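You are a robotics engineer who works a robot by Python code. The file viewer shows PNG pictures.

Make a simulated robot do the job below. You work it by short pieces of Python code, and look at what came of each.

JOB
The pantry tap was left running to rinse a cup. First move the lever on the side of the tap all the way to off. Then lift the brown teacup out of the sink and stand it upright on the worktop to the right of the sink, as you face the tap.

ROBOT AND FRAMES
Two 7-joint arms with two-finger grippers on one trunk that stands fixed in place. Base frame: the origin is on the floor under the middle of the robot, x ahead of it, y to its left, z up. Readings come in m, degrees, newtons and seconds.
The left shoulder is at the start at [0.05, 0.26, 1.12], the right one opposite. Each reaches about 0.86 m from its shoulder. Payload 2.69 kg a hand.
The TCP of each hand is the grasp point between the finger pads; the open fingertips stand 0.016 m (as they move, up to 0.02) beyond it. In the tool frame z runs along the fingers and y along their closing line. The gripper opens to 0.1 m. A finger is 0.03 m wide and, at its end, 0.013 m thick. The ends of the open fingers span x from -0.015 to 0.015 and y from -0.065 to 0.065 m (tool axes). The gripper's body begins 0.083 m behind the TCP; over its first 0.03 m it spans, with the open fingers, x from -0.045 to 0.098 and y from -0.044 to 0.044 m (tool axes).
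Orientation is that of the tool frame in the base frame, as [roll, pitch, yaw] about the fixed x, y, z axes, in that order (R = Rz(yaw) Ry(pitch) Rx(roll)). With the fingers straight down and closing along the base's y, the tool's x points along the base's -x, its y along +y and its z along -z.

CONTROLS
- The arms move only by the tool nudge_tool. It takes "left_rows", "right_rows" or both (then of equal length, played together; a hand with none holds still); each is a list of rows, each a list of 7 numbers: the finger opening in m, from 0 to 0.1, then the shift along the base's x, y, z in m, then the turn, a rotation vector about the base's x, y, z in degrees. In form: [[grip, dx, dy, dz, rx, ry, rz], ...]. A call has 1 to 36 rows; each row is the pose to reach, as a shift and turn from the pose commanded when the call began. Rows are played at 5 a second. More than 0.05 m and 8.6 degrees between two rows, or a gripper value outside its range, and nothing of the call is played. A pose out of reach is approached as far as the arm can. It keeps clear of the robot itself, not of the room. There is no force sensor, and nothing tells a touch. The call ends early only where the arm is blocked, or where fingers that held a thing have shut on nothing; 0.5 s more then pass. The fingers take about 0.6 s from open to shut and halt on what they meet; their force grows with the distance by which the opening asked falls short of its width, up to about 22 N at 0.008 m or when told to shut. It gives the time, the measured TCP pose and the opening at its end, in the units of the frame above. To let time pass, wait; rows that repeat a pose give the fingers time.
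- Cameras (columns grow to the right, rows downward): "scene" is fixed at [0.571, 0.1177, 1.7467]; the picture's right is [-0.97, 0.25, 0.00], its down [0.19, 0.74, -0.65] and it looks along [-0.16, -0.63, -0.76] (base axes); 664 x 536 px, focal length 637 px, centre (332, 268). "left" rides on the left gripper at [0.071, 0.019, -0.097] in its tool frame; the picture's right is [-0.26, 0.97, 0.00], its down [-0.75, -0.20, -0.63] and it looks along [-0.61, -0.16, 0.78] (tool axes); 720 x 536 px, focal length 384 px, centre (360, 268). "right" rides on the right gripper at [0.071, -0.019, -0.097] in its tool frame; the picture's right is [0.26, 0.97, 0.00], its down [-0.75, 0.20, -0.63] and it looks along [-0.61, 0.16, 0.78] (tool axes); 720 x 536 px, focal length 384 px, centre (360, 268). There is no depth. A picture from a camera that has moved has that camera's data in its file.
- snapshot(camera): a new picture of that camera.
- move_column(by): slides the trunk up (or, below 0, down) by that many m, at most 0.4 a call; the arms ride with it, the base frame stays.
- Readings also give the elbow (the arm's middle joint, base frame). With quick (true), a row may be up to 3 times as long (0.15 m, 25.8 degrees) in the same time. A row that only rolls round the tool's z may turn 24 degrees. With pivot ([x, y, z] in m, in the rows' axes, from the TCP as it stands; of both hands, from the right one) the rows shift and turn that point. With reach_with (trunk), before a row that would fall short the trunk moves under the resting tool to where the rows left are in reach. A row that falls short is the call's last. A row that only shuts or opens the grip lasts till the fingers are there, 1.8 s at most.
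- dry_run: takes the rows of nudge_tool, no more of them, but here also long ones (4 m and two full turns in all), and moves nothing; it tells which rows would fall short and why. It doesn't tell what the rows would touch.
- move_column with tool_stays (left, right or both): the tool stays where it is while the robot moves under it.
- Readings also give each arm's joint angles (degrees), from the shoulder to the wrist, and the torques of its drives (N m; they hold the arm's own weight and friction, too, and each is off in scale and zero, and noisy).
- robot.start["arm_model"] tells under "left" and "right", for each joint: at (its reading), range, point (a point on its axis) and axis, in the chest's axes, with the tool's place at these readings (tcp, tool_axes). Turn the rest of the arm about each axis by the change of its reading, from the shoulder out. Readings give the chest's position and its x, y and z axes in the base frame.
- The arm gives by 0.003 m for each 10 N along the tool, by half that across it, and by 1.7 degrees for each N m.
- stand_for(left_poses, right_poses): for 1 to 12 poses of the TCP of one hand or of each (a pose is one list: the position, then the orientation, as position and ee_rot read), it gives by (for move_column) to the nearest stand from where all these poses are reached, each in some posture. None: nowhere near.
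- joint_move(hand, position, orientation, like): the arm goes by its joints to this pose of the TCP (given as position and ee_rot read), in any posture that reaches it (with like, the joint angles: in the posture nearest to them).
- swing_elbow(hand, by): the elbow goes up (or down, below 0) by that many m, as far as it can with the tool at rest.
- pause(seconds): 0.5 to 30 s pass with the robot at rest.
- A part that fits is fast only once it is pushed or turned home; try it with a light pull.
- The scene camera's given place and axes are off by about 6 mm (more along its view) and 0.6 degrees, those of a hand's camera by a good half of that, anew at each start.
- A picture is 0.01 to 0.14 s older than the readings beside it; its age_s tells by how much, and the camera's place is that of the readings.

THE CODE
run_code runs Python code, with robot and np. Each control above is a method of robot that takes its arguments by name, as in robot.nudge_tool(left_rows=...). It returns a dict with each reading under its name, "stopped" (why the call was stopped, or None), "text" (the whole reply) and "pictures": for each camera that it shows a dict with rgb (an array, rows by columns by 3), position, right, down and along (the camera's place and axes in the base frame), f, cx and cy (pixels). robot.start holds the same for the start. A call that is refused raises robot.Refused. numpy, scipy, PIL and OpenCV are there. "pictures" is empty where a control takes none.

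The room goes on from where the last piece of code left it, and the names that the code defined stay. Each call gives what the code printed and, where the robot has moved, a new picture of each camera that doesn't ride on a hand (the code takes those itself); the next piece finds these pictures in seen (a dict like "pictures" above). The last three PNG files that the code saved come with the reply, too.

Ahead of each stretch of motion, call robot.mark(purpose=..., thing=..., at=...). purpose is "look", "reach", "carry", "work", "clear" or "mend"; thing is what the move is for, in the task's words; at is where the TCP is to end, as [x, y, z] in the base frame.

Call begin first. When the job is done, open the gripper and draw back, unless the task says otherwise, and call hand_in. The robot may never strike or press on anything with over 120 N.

Request:
begin()

```text
The code runs in /workdir/runs/start0.
t: 0.0
left_position: [0.3715, -0.0599, 1.1888]
left_ee_rot: [180.0, 0.1, 180.0]
left_width: 0.0997
left_joint angles: [112.5, -2.7, -66.7, 78.0, -70.7, 114.9, -90.3]
left_joint torques: [13.46, 1.49, 6.05, -2.52, 0.0, 0.04, -0.08]
left_elbow: [0.3526, 0.223, 1.2512]
right_position: [0.2626, -0.3581, 1.2823]
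right_ee_rot: [180.0, 0.0, 180.0]
right_width: 0.1001
right_joint angles: [11.9, 129.4, 32.5, 103.0, -35.6, 115.2, -146.0]
right_joint torques: [4.39, 9.14, 5.14, -6.47, -0.12, -0.09, -0.08]
right_elbow: [0.022, -0.5104, 1.3368]
trunk travel left (down, up): [-0.178, 0.144]
chest position: [0.001, -0.0003, 1.1208]
chest axes: [[1.0, 0.0004, 0.0], [-0.0004, 1.0, 0.0], [0.0, 0.0, 1.0]]
at 0 s; pictures: scene
```

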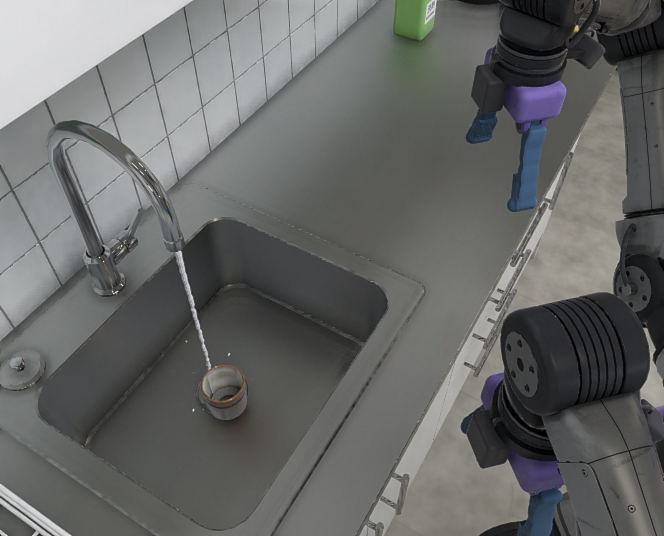

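```python
from PIL import Image
import json
print(robot.start.keys())
print(robot.start['arm_model'])
for k,v in robot.start['pictures'].items():
    print(k,{a:b for a,b in v.items() if a!='rgb'})
pics={}
for c in ['left','right','scene']:
    r=robot.snapshot(camera=c)
    p=r['pictures'][c]; pics[c]=p
    print(c,{a:b for a,b in p.items() if a!='rgb'})
    im=Image.fromarray(p['rgb'])
    if c=='scene': im=im.resize((im.width*2,im.height*2),Image.LANCZOS)
    im.save(c+'.png')
```

```text
dict_keys(['stopped', 'text', 't', 'left_position', 'left_ee_rot', 'left_width', 'left_joint angles', 'left_joint torques', 'left_elbow', 'right_position', 'right_ee_rot', 'right_width', 'right_joint angles', 'right_joint torques', 'right_elbow', 'trunk travel left (down, up)', 'chest position', 'chest axes', 'pictures', 'arm_model'])
{'left': {'at': [112.48, -2.68, -66.7, 78.04, -70.69, 114.9, -90.3], 'range': [[-66.0, 170.0], [-23.0, 147.0], [-147.0, 147.0], [2.0, 144.0], [-164.0, 164.0], [-115.0, 115.0], [-172.0, 172.0]], 'point': [[0.05, 0.1914, 0.0], [0.05, 0.26, 0.0], [0.1414, 0.2554, 0.0378], [0.3508, 0.2262, 0.133], [0.3701, 0.1362, 0.1821], [0.371, -0.0612, 0.2737], [0.3711, -0.0612, 0.2187]], 'axis': [[0.0, -1.0, 0.0], [-0.3824, 0.0, 0.924], [-0.923, 0.0468, -0.382], [0.3341, -0.3952, -0.8557], [-0.0044, 0.9072, -0.4207], [1.0, 0.0055, 0.0014], [-0.0014, -0.0003, 1.0]], 'slides': [False, False, False, False, False, False, False], 'tcp': [0.3713, -0.0611, 0.0687], 'tool_axes': [[-1.0, -0.0003, -0.0014], [-0.0003, 1.0, 0.0003], [0.0014, 0.0003, -1.0]]}, 'right': {'at': [11.91, 129.38, 32.51, 103.04, -35.61, 115.16, -145.96], 'range': [[-66.0, 170.0], [-23.0, 147.0], [-147.0, 147.0], [2.0, 144.0], [-164.0, 164.0], [-115.0, 115.0], [-172.0, 172.0]], 'point': [[0.05, -0.1914, 0.0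], [0.05, -0.26, 0.0], [0.037, -0.3365, 0.0615], [0.0216, -0.5083, 0.2165], [0.0992, -0.4699, 0.2748], [0.2623, -0.3597, 0.3673], [0.2623, -0.3597, 0.3123]], 'axis': [[0.0, -1.0, 0.0], [-0.9785, 0.0, -0.2064], [-0.1309, -0.7729, 0.6208], [-0.6604, 0.5351, 0.5269], [0.7499, 0.5066, 0.4255], [-0.5598, 0.8287, -0.0001], [0.0003, 0.0001, -1.0]], 'slides': [False, False, False, False, False, False, False], 'tcp': [0.2624, -0.3596, 0.1623], 'tool_axes': [[-1.0, 0.0001, -0.0003], [0.0001, 1.0, 0.0001], [0.0003, 0.0001, -1.0]]}}
scene {'position': array([0.571 , 0.1177, 1.7467]), 'right': array([-0.969 ,  0.2469,  0.    ]), 'down': array([ 0.1877,  0.7365, -0.6498]), 'along': array([-0.1605, -0.6297, -0.7601]), 'f': 637.1, 'cx': 332.0, 'cy': 268.0, 'age_s': 0.03}
right {'position': array([ 0.1922, -0.3784,  1.38  ]), 'right': array([-0.2572,  0.9664, -0.    ]), 'down': array([0.751 , 0.1998, 0.6293]), 'along': array([ 0.6081,  0.1619, -0.7772]), 'f': 384.0, 'cx': 360.0, 'cy': 268.0, 'age_s': 0.039}
left {'position': array([ 0.3   , -0.042 ,  1.2865]), 'right': array([0.258 , 0.9661, 0.0016]), 'down': array([ 0.7492, -0.2011,  0.6311]), 'along': array([ 0.61  , -0.1616, -0.7757]), 'f': 384.0, 'cx': 360.0, 'cy': 268.0, 'age_s': 0.041}
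left {'position': array([ 0.3   , -0.042 ,  1.2865]), 'right': array([0.258 , 0.9661, 0.0016]), 'down': array([ 0.7492, -0.2011,  0.6311]), 'along': array([ 0.61  , -0.1616, -0.7757]), 'f': 384.0, 'cx': 360.0, 'cy': 268.0, 'age_s': 0.041}
right {'position': array([ 0.1922, -0.3784,  1.38  ]), 'right': array([-0.2572,  0.9664, -0.    ]), 'down': array([0.751 , 0.1998, 0.6293]), 'along': array([ 0.6081,  0.1619, -0.7772]), 'f': 384.0, 'cx': 360.0, 'cy': 268.0, 'age_s': 0.039}
scene {'position': array([0.571 , 0.1177, 1.7467]), 'right': array([-0.969 ,  0.2469,  0.    ]), 'down': array([ 0.1877,  0.7365, -0.6498]), 'along': array([-0.1605, -0.6297, -0.7601]), 'f': 637.1, 'cx': 332.0, 'cy': 268.0, 'age_s': 0.03}
at 0 s; pictures: left.png, right.png, scene.png
```

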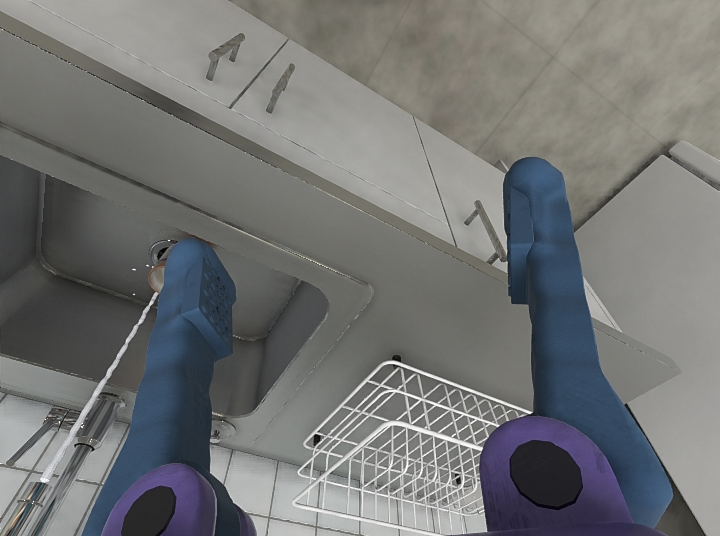

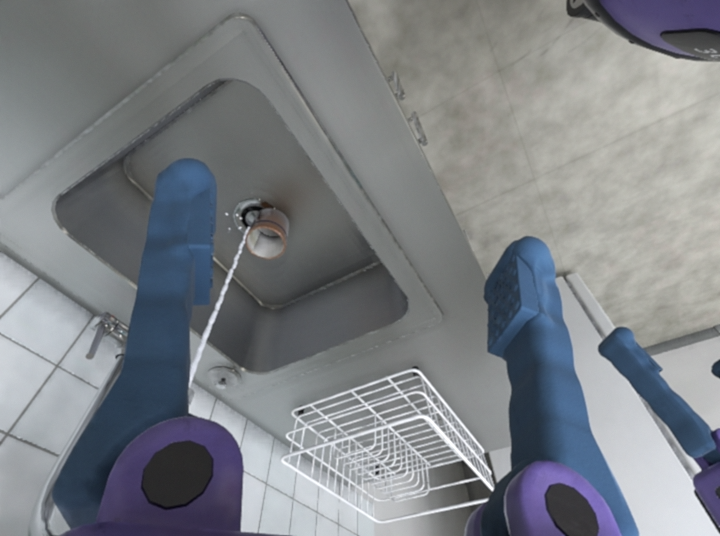

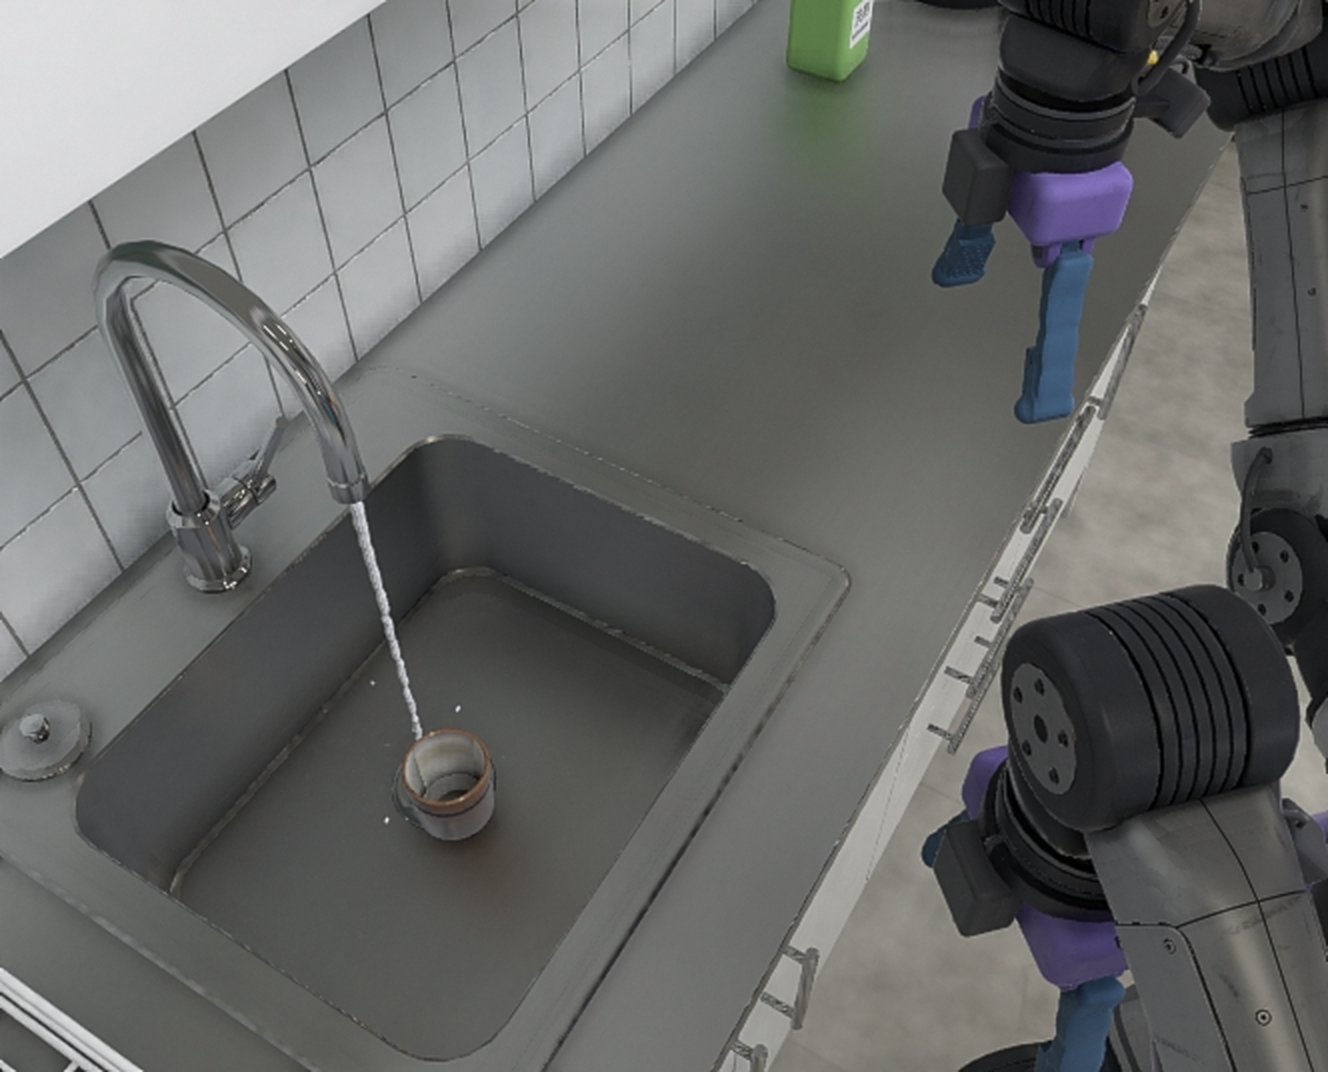

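```python
from PIL import ImageDraw
def crop(p,box,s,name,grid=10):
    im=Image.fromarray(p['rgb']).crop(box).resize(((box[2]-box[0])*s,(box[3]-box[1])*s),Image.BICUBIC)
    d=ImageDraw.Draw(im)
    for x in range((box[0]//grid+1)*grid,box[2],grid):
        d.line([((x-box[0]+.5)*s,0),((x-box[0]+.5)*s,6)],fill='yellow'); d.text(((x-box[0]+.5)*s-8,8),str(x),fill='yellow')
    for y in range((box[1]//grid+1)*grid,box[3],grid):
        d.line([(0,(y-box[1]+.5)*s),(6,(y-box[1]+.5)*s)],fill='yellow'); d.text((8,(y-box[1]+.5)*s-5),str(y),fill='yellow')
    im.save(name)
def ray(p,u,v):
    d=np.array(p['along'])+np.array(p['right'])*(u-p['cx'])/p['f']+np.array(p['down'])*(v-p['cy'])/p['f']
    return np.array(p['position']),d/np.linalg.norm(d)
def tri(*obs):
    A=np.zeros((3,3));b=np.zeros(3)
    rs=[ray(*o) for o in obs]
    for o,d in rs:
        M=np.eye(3)-np.outer(d,d);A+=M;b+=M@o
    x=np.linalg.solve(A,b)
    return x,[round(float(np.linalg.norm(np.cross(x-o,d))),4) for o,d in rs]
def proj(p,X):
    q=np.array(X)-p['position'];z=q@p['along']
    return np.array([p['cx']+p['f']*(q@p['right'])/z,p['cy']+p['f']*(q@p['down'])/z])
def onz(p,u,v,z):
    o,d=ray(p,u,v);return o+d*(z-o[2])/d[2]
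np.set_printoptions(precision=4,suppress=True)
crop(pics['scene'],(60,190,200,310),8,'a.png')
crop(pics['left'],(0,380,140,520),7,'b.png')
crop(pics['right'],(60,290,180,400),8,'c.png')
```

```text
at 0 s; pictures: a.png, b.png, c.png
```

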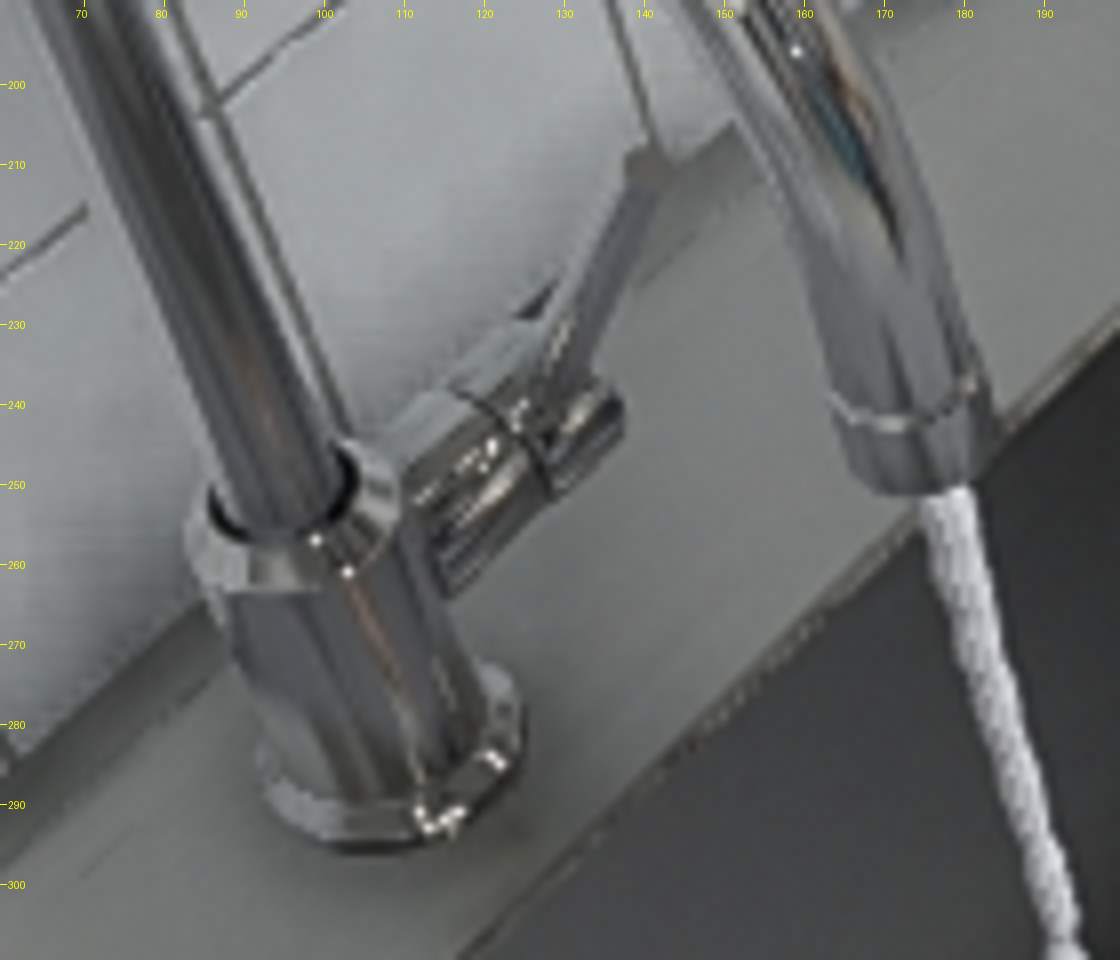

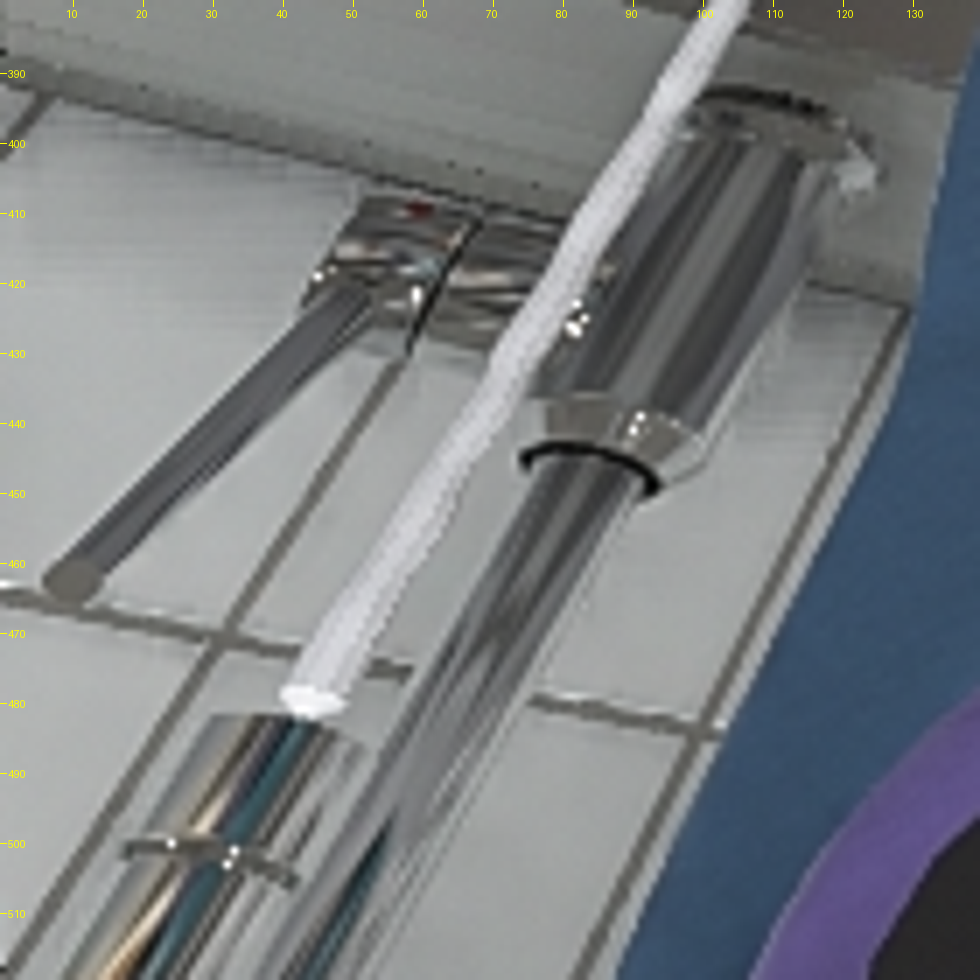

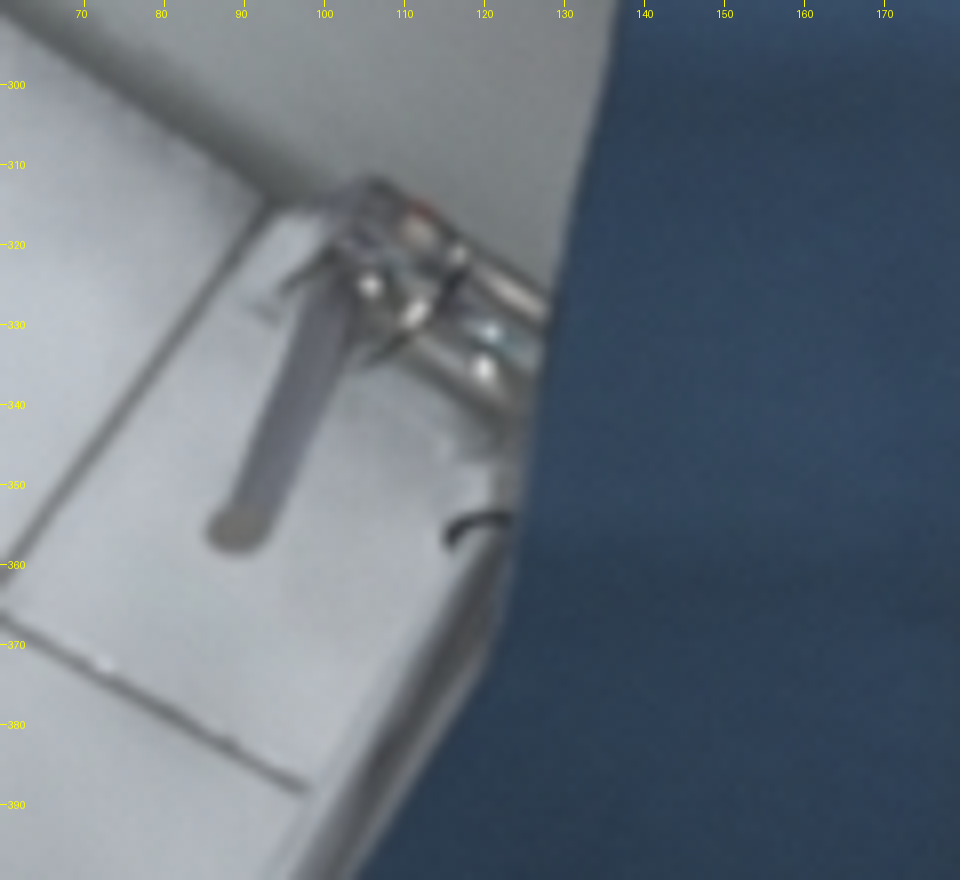

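```python
S,L,R=pics['scene'],pics['left'],pics['right']
print('tip',tri((S,140.5,210),(L,10,462.5),(R,89.3,355.7)))
print('tip SL',tri((S,140.5,210),(L,10,462.5)))
print('tip LR',tri((L,10,462.5),(R,89.3,355.7)))
print('root',tri((S,128.5,237),(L,50,423),(R,101,325)))
print('collar',tri((S,95,250.5),(L,83.5,448.5)))
print('base',tri((S,108,283),(L,109,402)))
print('nozzle',tri((S,175,245),(L,41,486)))
print('rim corner near right',tri((S,424,289),(R,243,15)))
print('plug',tri((S,17,362),(R,222,382),(L,216,438)))
print('far left rim corner', tri((L,373,288),(R,441,319)))
crop(S,(185,350,265,430),12,'a.png')
crop(L,(130,220,230,310),10,'b.png')
crop(R,(220,185,305,270),12,'c.png')
```

```text
tip (array([ 0.6824, -0.6247,  1.0589]), [0.0096, 0.005, 0.005])
tip SL (array([ 0.6864, -0.637 ,  1.0536]), [0.0062, 0.0062])
tip LR (array([ 0.6817, -0.62  ,  1.0561]), [0.001, 0.001])
root (array([ 0.7181, -0.6532,  0.9797]), [0.0091, 0.0048, 0.0044])
collar (array([ 0.7695, -0.6245,  0.9974]), [0.0054, 0.0054])
base (array([ 0.7707, -0.6266,  0.9146]), [0.005, 0.005])
nozzle (array([ 0.6347, -0.4888,  1.1173]), [0.0053, 0.0053])
rim corner near right (array([ 0.2641, -0.4776,  0.9308]), [0.0005, 0.0005])
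plug (array([ 0.8954, -0.4784,  0.9368]), [0.0099, 0.0069, 0.004])
far left rim corner (array([ 0.6343, -0.1128,  0.91  ]), [0.0006, 0.0006])
at 0 s; pictures: a.png, b.png, c.png
```

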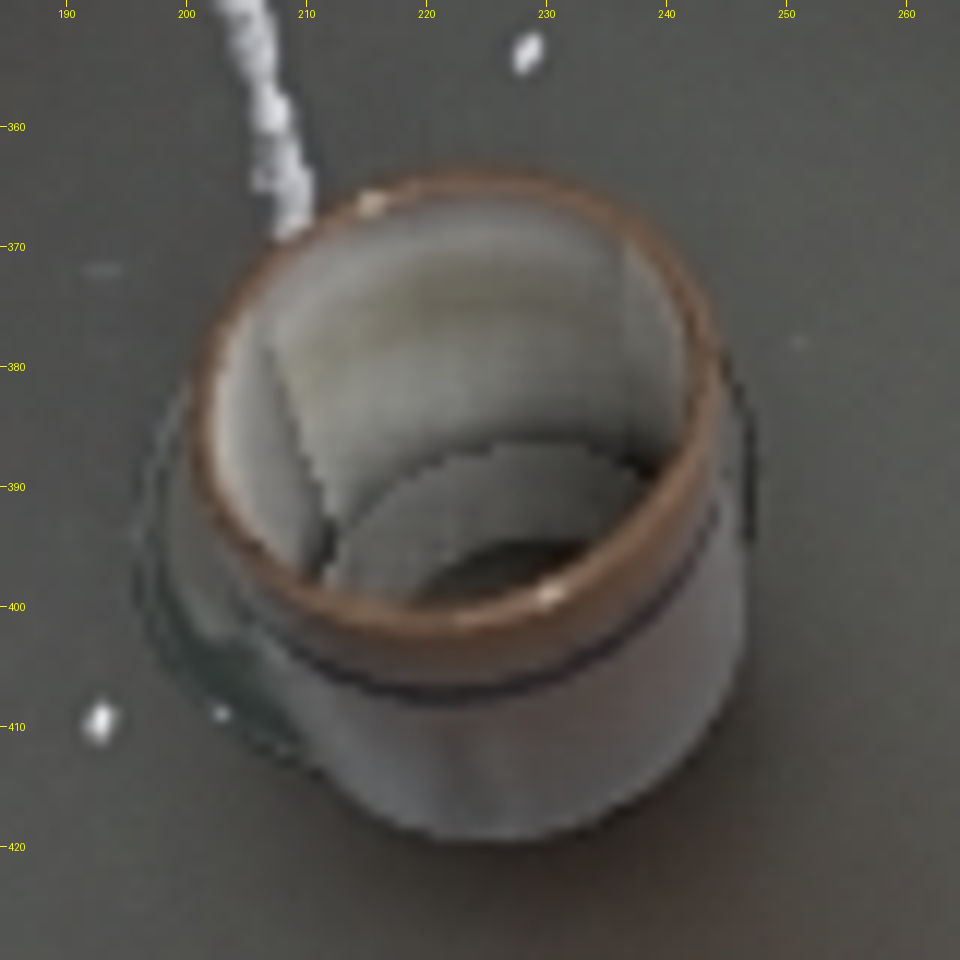

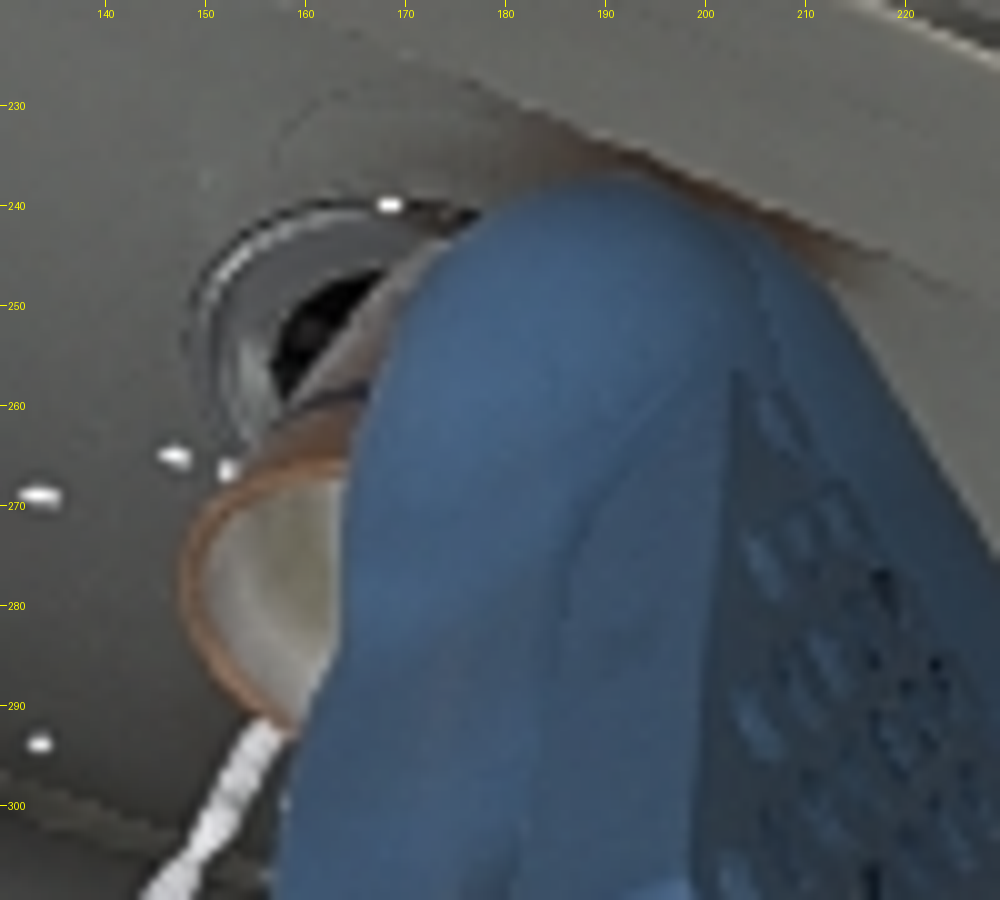

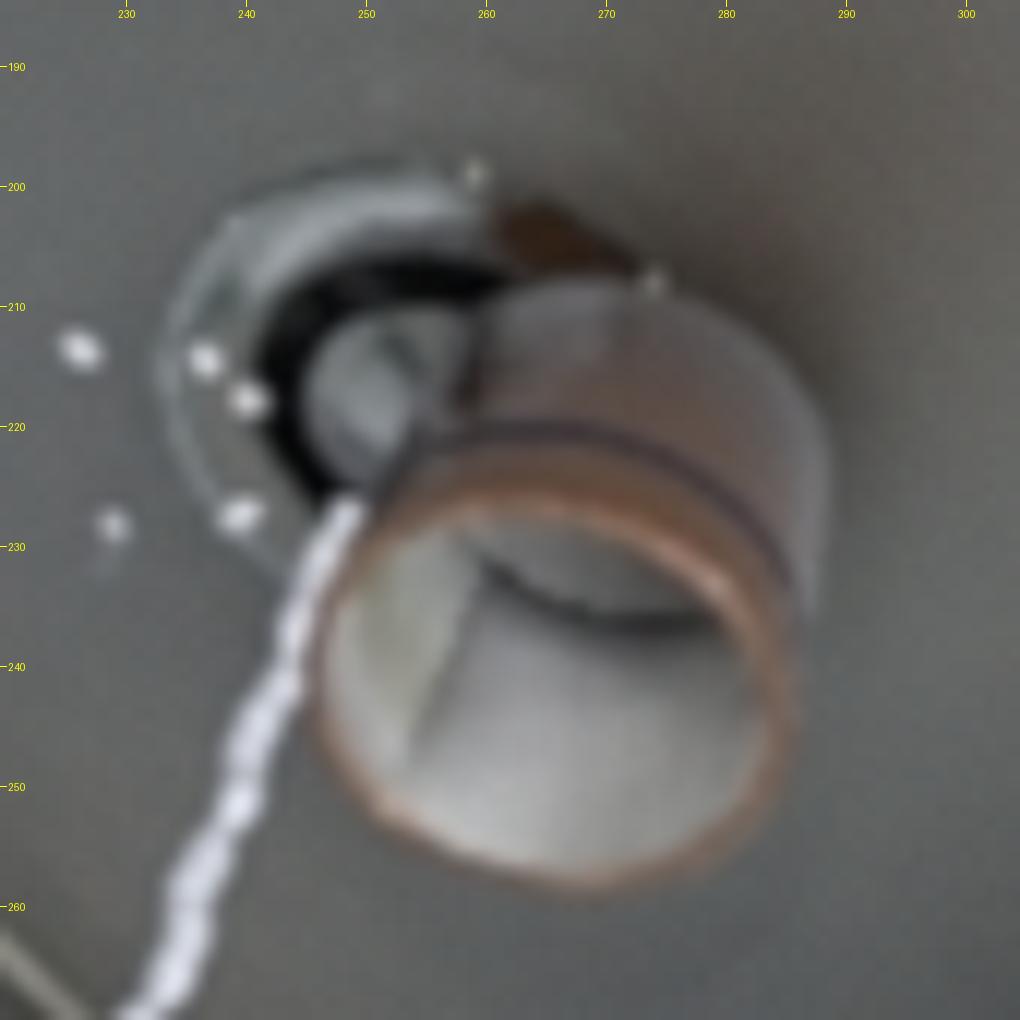

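```python
Image.fromarray(L['rgb']).resize((1440,1072),Image.LANCZOS).save('a.png')
Image.fromarray(R['rgb']).resize((1440,1072),Image.LANCZOS).save('b.png')
z=0.91
for n,pts in {'wall S':[(S,0,340),(S,176,183),(S,378,0)],'front S':[(S,615,68),(S,453,360),(S,357,535)],'front L':[(L,0,28),(L,455,258),(L,680,372)],'front R':[(R,347,0),(R,484,275)],'wall R':[(R,0,250),(R,92,314),(R,283,440)],'wall L':[(L,0,391),(L,130,423),(L,300,465)],
  'basin S':[(S,222,217),(S,388,300),(S,225,530),(S,38,408)]}.items():
    P=np.array([onz(*p,z) for p in pts]);print(n,P[:,:2].tolist(), np.degrees(np.arctan2(*(P[-1]-P[0])[[1,0]])))
print('cup rim',tri((S,222.5,383),(R,265.3,242.2)))
```

```text
wall S [[0.9380575682044907, -0.5599922884207374], [0.635269673710991, -0.8619011401224878], [0.039128375705641205, -1.4666101137742202]] -134.75601657242112
front S [[-0.4067367045685697, -1.012564240236042], [0.25997554855714905, -0.34913848915627377], [0.47386149295169816, -0.13462908830475526]] 44.91323385688966
front L [[0.2678253192647043, -0.34458861262549206], [0.6111512730085867, -0.0026988517168495887], [0.941331503557705, 0.3254999689283384]] 44.85426127305815
front R [[0.22800715105977942, -0.3823644853362427], [0.5228732458236081, -0.0852462319884017]] 45.2179763021099
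wall R [[0.6664667934695236, -0.8173854092781726], [0.7799001228214041, -0.705633164005536], [1.1373308166127947, -0.3237352063981427]] 46.353333203767725
wall L [[0.6981401887061606, -0.782974035581097], [0.8467184505451901, -0.6345596089240247], [1.0943629802445431, -0.38814159075686727]] 44.89929790855032
basin S [[0.5612863806764813, -0.7464172875278324], [0.321653023331339, -0.4849709856608998], [0.6356928064027275, -0.18225221923342613], [0.8748680479123794, -0.4214420706779186]] 46.022200309175126
cup rim (array([ 0.6108, -0.4412,  0.8316]), [0.0034, 0.0034])
at 0 s; pictures: a.png, b.png
```

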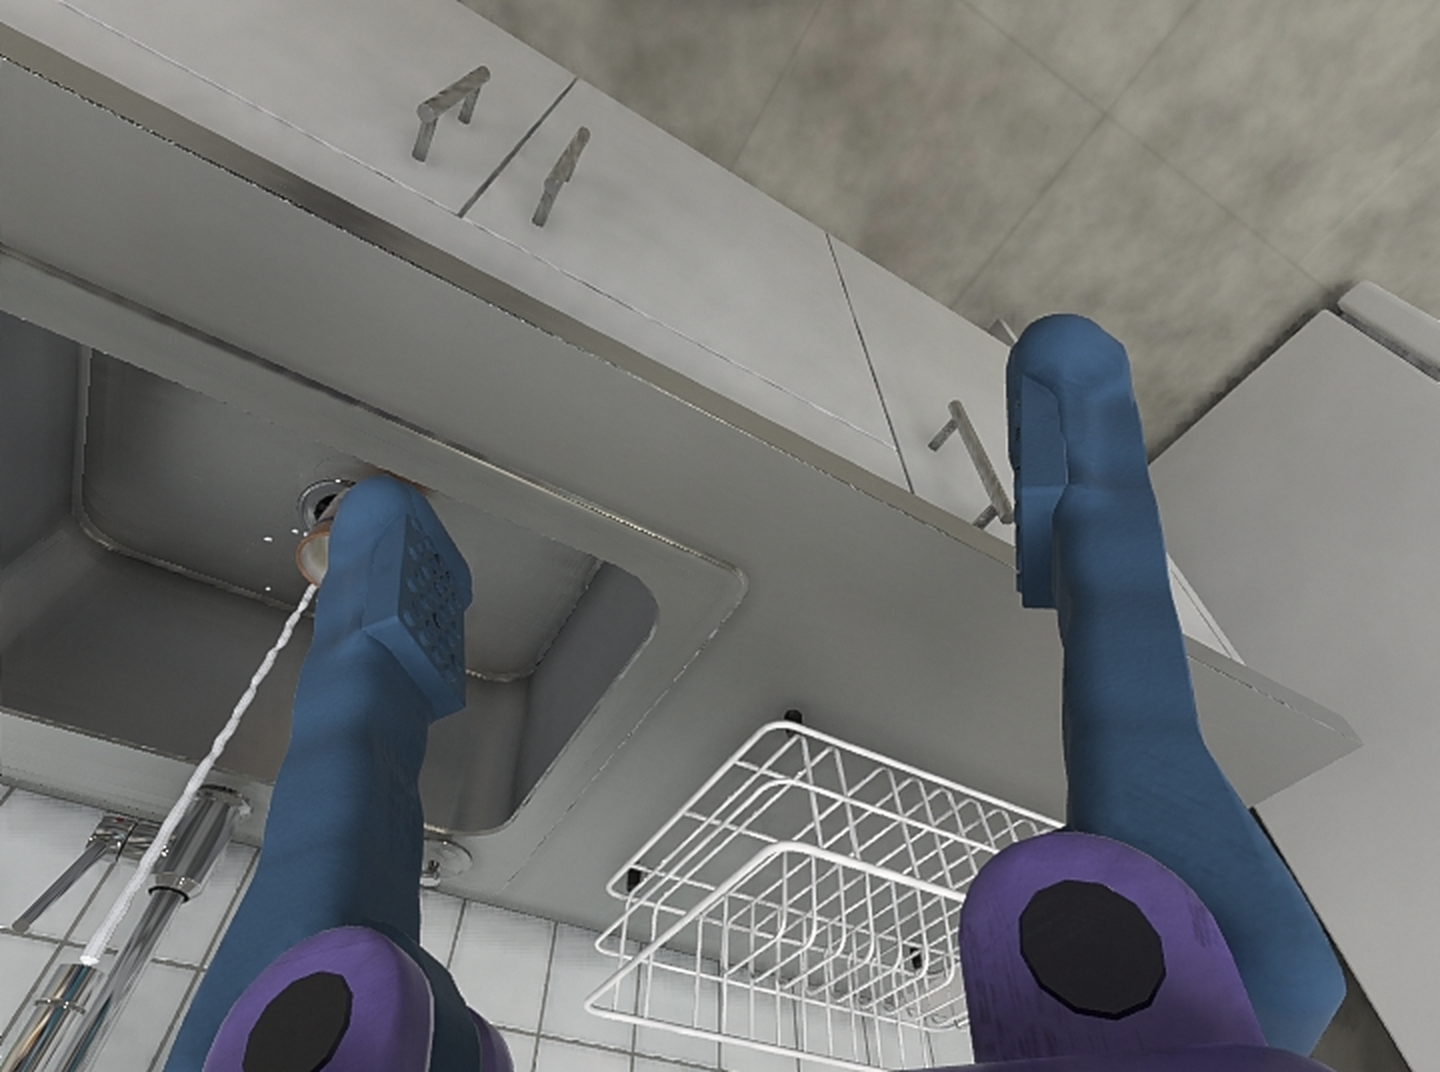

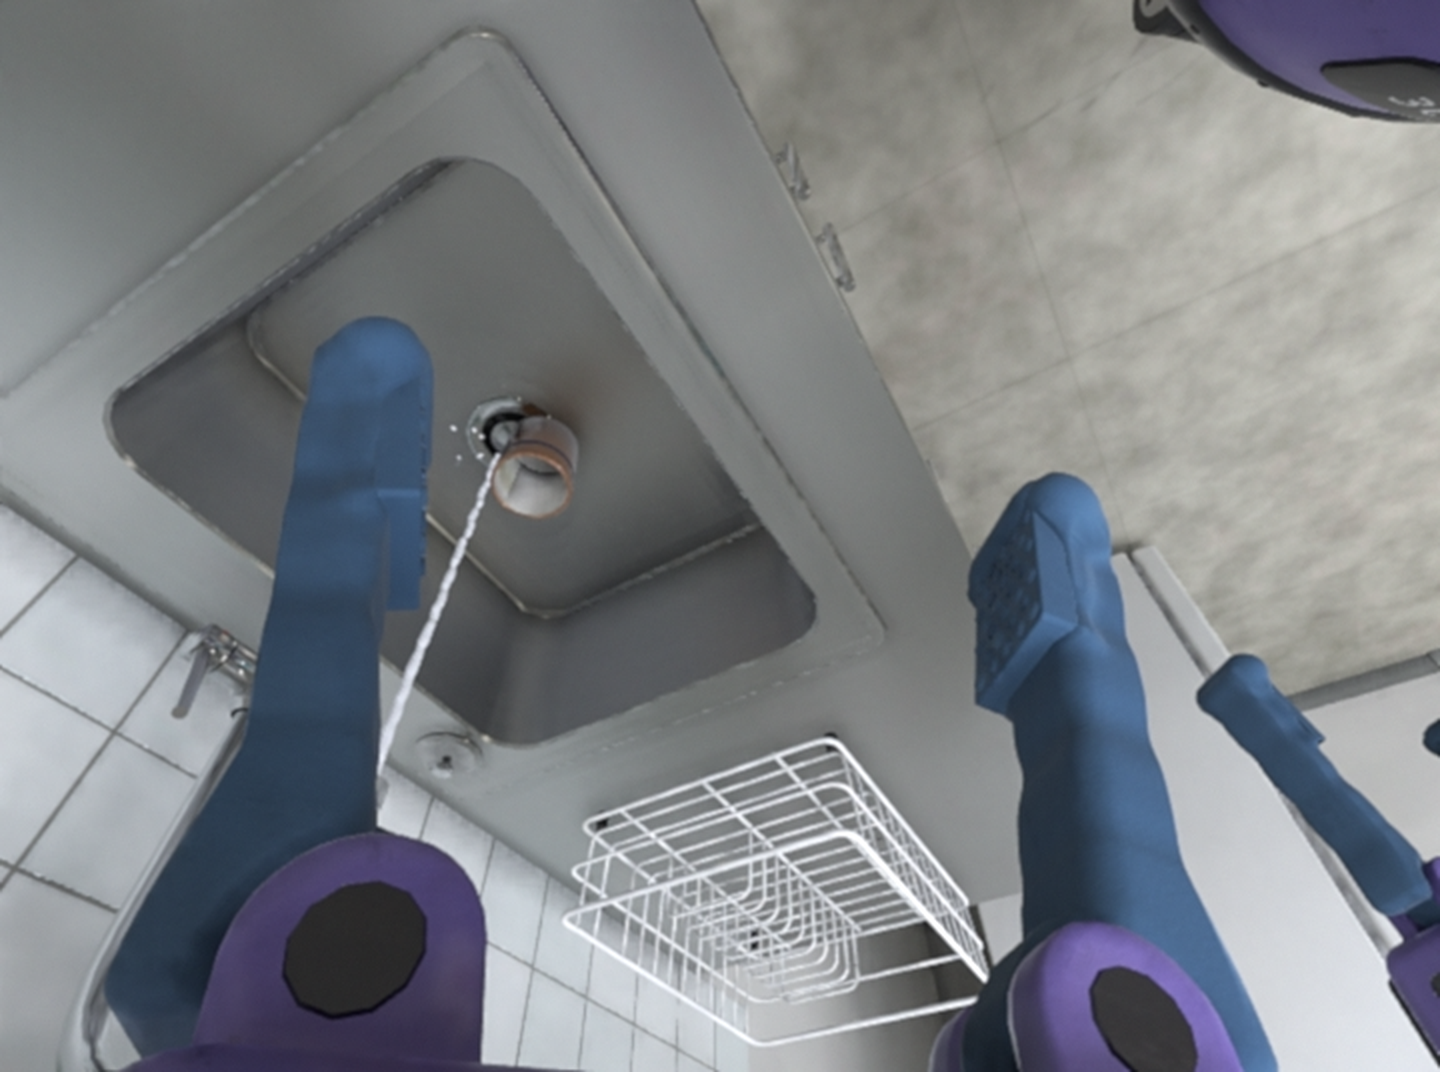

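```python
from scipy.spatial.transform import Rotation as Rot, Slerp
F=np.array([1,-1,0])/2**.5; Rr=np.array([-1,-1,0])/2**.5; Z=np.array([0,0,1.])
def sf(X): X=np.array(X); return np.array([X@F,X@Rr,X@Z]).T
def bf(f,r,z): return f*F+r*Rr+z*Z
def ori(yaw,down):
    y,d=np.radians([yaw,down])
    z=np.array([np.cos(d)*np.cos(y),np.cos(d)*np.sin(y),-np.sin(d)]); yy=np.array([-np.sin(y),np.cos(y),0])
    return Rot.from_matrix(np.c_[np.cross(yy,z),yy,z])
# cupboard edge
for uv in [(0,130),(192,0)]:
    o,d=ray(S,*uv)
    for f in [0.68,0.72,0.76,1.047]:
        print(uv,f,sf(o+d*(f-o@F)/(d@F)))
# spout top in the plane r=-0.103
for uv in [(70,129),(56,145),(100,137),(140,175),(175,245)]:
    o,d=ray(S,*uv); print('spout',sf(o+d*(-0.103-o@Rr)/(d@Rr)))
st=robot.start
cur={'p':np.array(st['right_position']),'R':Rot.from_euler('xyz',st['right_ee_rot'],degrees=True),'g':0.1}
Rc_tool=cur['R'].inv().as_matrix()@np.c_[R['right'],R['down'],R['along']]; pc_tool=cur['R'].inv().apply(R['position']-cur['p'])
print(Rc_tool,pc_tool)
def camat(p,Q):
    M=Q.as_matrix()@Rc_tool
    return dict(position=p+Q.apply(pc_tool),right=M[:,0],down=M[:,1],along=M[:,2],f=384.,cx=360.,cy=268.)
tip=np.array([0.6817,-0.62,1.0561]); hub=bf(0.982,-0.045,0.955)
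print(sf(tip))
gp=hub+(tip-hub)*0.82
Qg=ori(-15,3)
pre=gp-0.09*Qg.apply([0,0,1])+[0,0,0.025]
Qp=ori(-15,22)
print(gp,pre,proj(camat(pre,Qp),tip),proj(camat(pre,Qp),hub),proj(camat(pre,Qp),pre))
def row(p,Q,g): return [float(g),*map(float,p-cur['p']),*map(float,(Q*cur['R'].inv()).as_rotvec(degrees=True))]
T=Rot.from_rotvec(-Rr*np.radians(35))
print(sf(hub+T.apply(gp-hub)))
print(robot.dry_run(right_rows=[row(pre,Qp,0.06),row(gp,Qg,0.04),row(hub+T.apply(gp-hub),T*Qg,0.04)])['text'])
```

```text
(0, 130) 0.68 [ 0.68   -0.3063  1.489 ]
(0, 130) 0.72 [ 0.72   -0.2862  1.4603]
(0, 130) 0.76 [ 0.76   -0.2661  1.4316]
(0, 130) 1.047 [ 1.047  -0.1218  1.2259]
(192, 0) 0.68 [ 0.68   -0.1078  1.4909]
(192, 0) 0.72 [ 0.72   -0.0656  1.4624]
(192, 0) 0.76 [ 0.76   -0.0234  1.4339]
(192, 0) 1.047 [1.047  0.2793 1.2297]
spout [ 0.9223 -0.103   1.2635]
spout [ 0.9657 -0.103   1.2212]
spout [ 0.8691 -0.103   1.2724]
spout [ 0.8175 -0.103   1.2361]
spout [ 0.7896 -0.103   1.1271]
[[ 0.2572 -0.751  -0.6081]
 [ 0.9664  0.1998  0.1619]
 [ 0.     -0.6293  0.7772]] [ 0.0704 -0.0203 -0.0977]
[ 0.9204 -0.0436  1.0561]
[ 0.6897 -0.6277  1.0379] [ 0.6029 -0.6044  1.0676] [363.297  192.5994] [345.6694  -9.1389] [364.7549 253.6624]
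[ 0.9882 -0.0439  1.0519]
right hand would fall short: row 2, 3 (row 2: joint 1, 5 at its end (1 is at the shoulder); short by 0.043 m and 9.0 degrees; another posture of the arm reaches the last pose; with reach_with the robot looks for a place from which the rows are in reach)
at 0 s; pictures: scene
```

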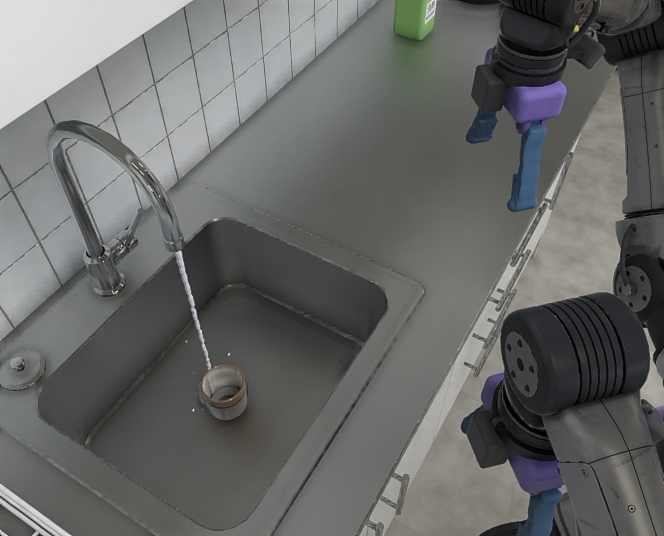

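```python
AM=st['arm_model']['right']; chest=np.array(st['chest position'])
def fk(q,chest=chest):
    Rm=Rot.identity(); t=np.zeros(3); pts=[]
    for i in range(7):
        a=np.array(AM['axis'][i]);a/=np.linalg.norm(a);p=np.array(AM['point'][i])
        pts.append(Rm.apply(p)+t+chest)
        Ri=Rot.from_rotvec(a*np.radians(q[i]-AM['at'][i]))
        t=Rm.apply(p-Ri.apply(p))+t; Rm=Rm*Ri
    return Rm.apply(AM['tcp'])+t+chest, Rm*Rot.from_matrix(np.array(AM['tool_axes']).T), np.array(pts)
print(fk(AM['at']))
for yaw in [-25,-15,-5]:
  for dn in [3,12,20,30]:
    Qg=ori(yaw,dn); pre=gp-0.09*Qg.apply([0,0,1]); Qp=ori(yaw,dn+12)
    t=robot.dry_run(right_rows=[row(pre,Qp,0.06),row(gp,Qg,0.04),row(hub+T.apply(gp-hub),T*Qg,0.04)])['text']
    print(yaw,dn,t[:260])
```

```text
(array([ 0.2634, -0.3599,  1.2831]), Rotation.from_matrix(array([[-1.    ,  0.0001,  0.0003],
                            [ 0.0001,  1.    ,  0.0001],
                            [-0.0003,  0.0001, -1.    ]])), array([[ 0.051 , -0.1917,  1.1208],
       [ 0.051 , -0.2603,  1.1208],
       [ 0.038 , -0.3368,  1.1823],
       [ 0.0226, -0.5086,  1.3373],
       [ 0.1002, -0.4702,  1.3956],
       [ 0.2633, -0.36  ,  1.4881],
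       [ 0.2633, -0.36  ,  1.4331]]))
-25 3 right hand would fall short: row 2, 3 (row 2: joint 1, 5 at its end (1 is at the shoulder); short by 0.081 m and 12.0 degrees; another posture of the arm reaches the last pose; with reach_with the robot looks for a place from which the rows are in reach)
-25 12 right hand would fall short: row 2, 3 (row 2: joint 1, 5 at its end (1 is at the shoulder); short by 0.011 m and 2.0 degrees; the last pose is in reach with the trunk moved by 0.05 m; with reach_with the robot looks for a place from which the rows are in reach
-25 20 right hand would fall short: row 3 (row 3: joint 1, 7 at its end (1 is at the shoulder); short by 0.017 m and 10.0 degrees; no clear posture reaches the last pose from here; with reach_with the robot looks for a place from which the rows are in reach)
-25 30 right hand would fall short: row 3 (row 3: joint 1, 7 at its end (1 is at the shoulder); short by 0.028 m and 16.0 degrees; no clear posture reaches the last pose from here; with reach_with the robot looks for a place from which the rows are in reach)
-15 3 right hand would fall short: row 3 (row 3: joint 7 at its end (1 is at the shoulder); short by 0.01 m and 6.0 degrees; another posture of the arm reaches the last pose; with reach_with the robot looks for a place from which the rows are in reach)
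-15 12 right hand would fall short: row 2, 3 (row 2: joint 1, 5 at its end (1 is at the shoulder); short by 0.012 m and 2.0 degrees; no clear posture reaches the last pose from here; it does with the tool turned by [-10.0, -27.0, -9.0] degrees about the base axes; wi
-15 20 right hand would fall short: row 3 (row 3: joint 1 at its end (1 is at the shoulder); short by 0.017 m and 10.0 degrees; no clear posture reaches the last pose from here; with reach_with the robot looks for a place from which the rows are in reach)
-15 30 right hand would fall short: row 3 (row 3: joint 1, 7 at its end (1 is at the shoulder); short by 0.043 m and 25.0 degrees; no clear posture reaches the last pose from here; with reach_with the robot looks for a place from which the rows are in reach)
-5 3 right hand would fall short: row 3 (row 3: joint 3, 5 at its end (1 is at the shoulder); short by 0.019 m and 12.0 degrees; another posture of the arm reaches the last pose; with reach_with the robot looks for a place from which the rows are in reach)
-5 12 right hand would fall short: row 3 (row 3: joint 1 at its end (1 is at the shoulder); short by 0.016 m and 10.0 degrees; no clear posture reaches the last pose from here; with reach_with the robot looks for a place from which the rows are in reach)
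-5 20 right hand would fall short: row 2, 3 (row 2: joint 1, 7 at its end (1 is at the shoulder); short by 0.023 m and 3.0 degrees; no clear posture reaches the last pose from here; with reach_with the robot looks for a place from which the rows are in reach)
-5 30 right hand would fall short: row 1, 2, 3 (row 1: joint 7 at its end (1 is at the shoulder); short by 0.037 m and 4.0 degrees; no clear posture reaches the last pose from here; with reach_with the robot looks for a place from which the rows are in reach)
at 0 s; pictures: scene
```

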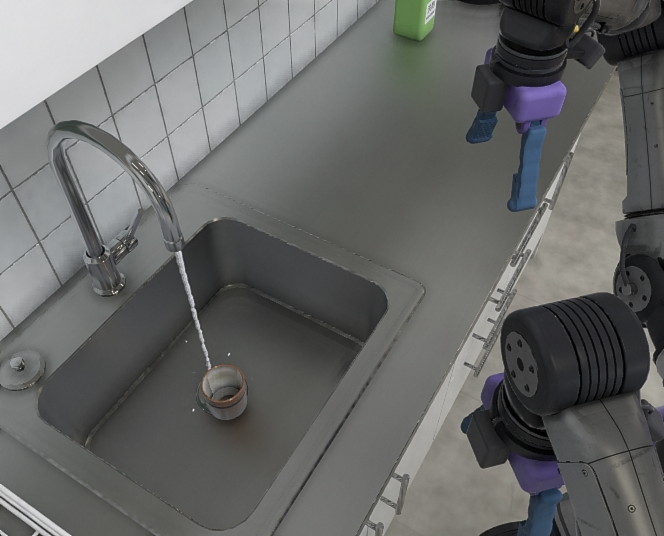

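```python
from scipy.optimize import least_squares
ax=np.array(AM['axis']);ax/=np.linalg.norm(ax,axis=1)[:,None];ptj=np.array(AM['point']);at=np.array(AM['at']);rng=np.array(AM['range'])
Ks=[np.array([[0,-a[2],a[1]],[a[2],0,-a[0]],[-a[1],a[0],0]]) for a in ax]
TA=np.array(AM['tool_axes']).T
def fk2(q,ch=None):
    ch=chest if ch is None else ch
    Rm=np.eye(3);t=np.zeros(3);P=[];A=[]
    for i in range(7):
        P.append(Rm@ptj[i]+t+ch);A.append(Rm@ax[i])
        th=np.radians(q[i]-at[i]);Ri=np.eye(3)+np.sin(th)*Ks[i]+(1-np.cos(th))*Ks[i]@Ks[i]
        t=Rm@(ptj[i]-Ri@ptj[i])+t;Rm=Rm@Ri
    return Rm@AM['tcp']+t+ch,Rm@TA,np.array(P),np.array(A)
def ik(p,Q,q0,ch=None,it=60):
    q=np.array(q0,float);M=Q.as_matrix()
    for k in range(it):
        x,Rm,P,A=fk2(q,ch)
        e=np.r_[p-x,0.3*Rot.from_matrix(M@Rm.T).as_rotvec()]
        if np.linalg.norm(e)<1e-4: break
        J=np.r_[np.cross(A,x-P).T,0.3*A.T]
        dq=J.T@np.linalg.solve(J@J.T+1e-4*np.eye(6),e)
        dq=np.degrees(dq); dq*=min(1,20/np.abs(dq).max())
        q=np.clip(q+dq,rng[:,0],rng[:,1])
    return q,np.linalg.norm(e),P[3]
def sols(p,Q,n=60):
    rs=np.random.RandomState(0);out=[]
    for i in range(n):
        q,e,el=ik(p,Q,rs.uniform(rng[:,0],rng[:,1]))
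        if e<2e-4: out.append((el[2],np.round(q),np.round(el,2)))
    out.sort(key=lambda a:-a[0]);return out
flip=Rot.from_rotvec([0,0,np.pi])
cup=np.array([0.611,-0.441,0.81])
for name,p,Q in [('grasp under',gp,ori(-15,3)),('end under',hub+T.apply(gp-hub),T*ori(-15,3)),('grasp top',gp,ori(-15,3)*flip),('end top',hub+T.apply(gp-hub),T*ori(-15,3)*flip),('cup under',cup,ori(-15,68)),('cup top',cup,ori(-15,60)*flip)]:
    o=sols(p,Q);print(name,len(o))
    for a in o[::max(1,len(o)//9)]: print('  ',a[1],a[2])
```

```text
grasp under 38
   [-55. 143. -11.  73. 148.  42.  12.] [ 0.28 -0.46  1.26]
   [-54. 129.   9.  73. -36. -34. 172.] [ 0.23 -0.52  1.23]
   [ 118.   63. -147.   73.  -35.  -26.  151.] [ 0.2  -0.55  1.18]
   [-66. 115.  40.  73. -34. -25. 146.] [ 0.2  -0.55  1.17]
   [ 76.  -0.  83.  73.  11. -57. -85.] [ 0.37 -0.28  1.04]
   [ 62.   4.  63.  73.  20. -53. -68.] [ 0.34 -0.3   0.97]
   [ 35.  49.  -5.  73.  32. -23.  11.] [ 0.19 -0.51  0.95]
   [ 35.  46.  -1.  73.  34. -25.   6.] [ 0.2  -0.5   0.94]
   [ 48.  15.  41.  73.  30. -45. -46.] [ 0.3  -0.36  0.92]
   [ 42.  23.  29.  73.  34. -39. -33.] [ 0.26 -0.4   0.91]
end under 32
   [-66. 142.   0.  31.  27.  31. 148.] [ 0.3  -0.47  1.21]
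   [110.  29. 144.  31.  76.  39. 136.] [ 0.32 -0.43  1.2 ]
   [100.  22. 106.  31. 116.  50. 138.] [ 0.35 -0.4   1.17]
   [ 102.   51. -114.   31.  126.  -34.   -4.] [ 0.27 -0.51  1.16]
   [ 94.  21.  87.  31. 135.  55. 142.] [ 0.35 -0.4   1.14]
   [ 89.  22.  71.  31. -30. -58. -33.] [ 0.35 -0.4   1.12]
   [ 84.  24.  57.  31. 164.  60. 152.] [ 0.34 -0.41  1.1 ]
   [ 84.  24.  57.  31. 164.  60. 152.] [ 0.34 -0.41  1.1 ]
   [ 79.  29.  36.  31.   3. -61. -21.] [ 0.33 -0.43  1.08]
   [ 78.  30.  31.  31.   8. -61. -19.] [ 0.33 -0.43  1.08]
   [ 75.  37.   4.  31.  31. -58. -10.] [ 0.31 -0.46  1.07]
grasp top 37
   [-55. 145. -13.  73. -31. -43.  15.] [ 0.28 -0.45  1.26]
   [-55. 126.  14.  73. 144.  32. 167.] [ 0.22 -0.53  1.22]
   [  98.   70. -115.   73.  152.   21.  128.] [ 0.18 -0.56  1.13]
   [ 81.  71. -90.  73. -20. -18. -69.] [ 0.18 -0.57  1.1 ]
   [  54.   68.  -52.   73.   -0.  -16. -103.] [ 0.17 -0.56  1.05]
   [  44.   63.  -33.   73.   14.  -17. -127.] [ 0.17 -0.55  1.02]
   [ 64.   3.  66.  73.  19. -53. 110.] [ 0.35 -0.3   0.98]
   [  35.   50.   -7.   73. -148.   23.   14.] [ 0.19 -0.51  0.96]
   [  36.   38.   10.   73. -144.   30.  -10.] [ 0.22 -0.46  0.92]
   [  41.   24.   28.   73. -146.   39.  -31.] [ 0.26 -0.4   0.91]
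end top 27
   [-66. 142.  -1.  31.  29.  31. -33.] [ 0.3  -0.46  1.21]
   [105.  24. 123.  31. -81. -46. 136.] [ 0.34 -0.41  1.19]
   [ 90.  22.  75.  31. 147.  58. -34.] [ 0.35 -0.4   1.12]
   [ 88.  23.  69.  31. -28. -59. 148.] [ 0.35 -0.4   1.12]
   [ 84.  24.  57.  31. 164.  60. -28.] [ 0.34 -0.41  1.1 ]
   [  81.   49.  -45.   31. -109.   48.   -0.] [ 0.28 -0.5   1.1 ]
   [  78.   46.  -32.   31. -119.   51.   -2.] [ 0.29 -0.49  1.09]
   [ 79.  29.  36.  31.   3. -61. 159.] [ 0.33 -0.43  1.08]
   [  76.   33.   18.   31. -161.   60.  -14.] [ 0.32 -0.45  1.07]
cup under 41
   [110.  -3. 147.  79.  73.  29. 127.] [ 0.37 -0.26  1.22]
   [106.  -7. 139.  79.  82.  35. 124.] [ 0.37 -0.23  1.2 ]
   [ 105.   49. -137.   79.  -91.   41. -131.] [ 0.27 -0.5   1.17]
   [ 85. -20. 104.  79. 110.  59. 128.] [ 0.37 -0.17  1.09]
   [ 72. -21.  83.  79. 122.  71. 134.] [ 0.35 -0.16  1.02]
   [ 63. -19.  70.  79. -49. -78. -41.] [ 0.34 -0.17  0.98]
   [  37.   37.  -19.   79. -146.   87. -157.] [ 0.23 -0.45  0.92]
   [  35.   28.   -6.   79. -157.   92. -166.] [ 0.24 -0.41  0.89]
   [ 41.  -1.  31.  79. 164.  93. 163.] [ 0.28 -0.26  0.88]
   [ 39.   3.  24.  79.  -9. -95. -11.] [ 0.27 -0.29  0.88]
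   [ 37.   9.  17.  79.  -2. -95.  -5.] [ 0.26 -0.32  0.87]
cup top 31
   [-62. 147.  10.  86. -94.  16.  73.] [ 0.31 -0.44  1.23]
   [  70.   60.  -85.   86. -122.   56.   51.] [ 0.22 -0.54  1.06]
   [  42.   51.  -41.   86. -136.   71.   38.] [ 0.21 -0.51  0.97]
   [  36.   45.  -28.   86.   38.  -75. -148.] [ 0.2  -0.49  0.94]
   [ 50. -17.  55.  86. 148.  79. -36.] [ 0.3  -0.18  0.93]
   [ 50. -17.  54.  86. -31. -80. 145.] [ 0.3  -0.18  0.92]
   [ 42. -11.  42.  86. -22. -84. 153.] [ 0.28 -0.21  0.89]
   [ 38.  -6.  34.  86. 164.  86. -20.] [ 0.27 -0.24  0.87]
   [  29.   23.    1.   86. -164.   86.   11.] [ 0.22 -0.39  0.87]
   [  29.   21.    4.   86.   13.  -87. -172.] [ 0.22 -0.38  0.86]
   [ 33.   5.  21.  86.  -3. -88. 172.] [ 0.24 -0.3   0.86]
at 0 s; pictures: none, as the robot has not moved
```

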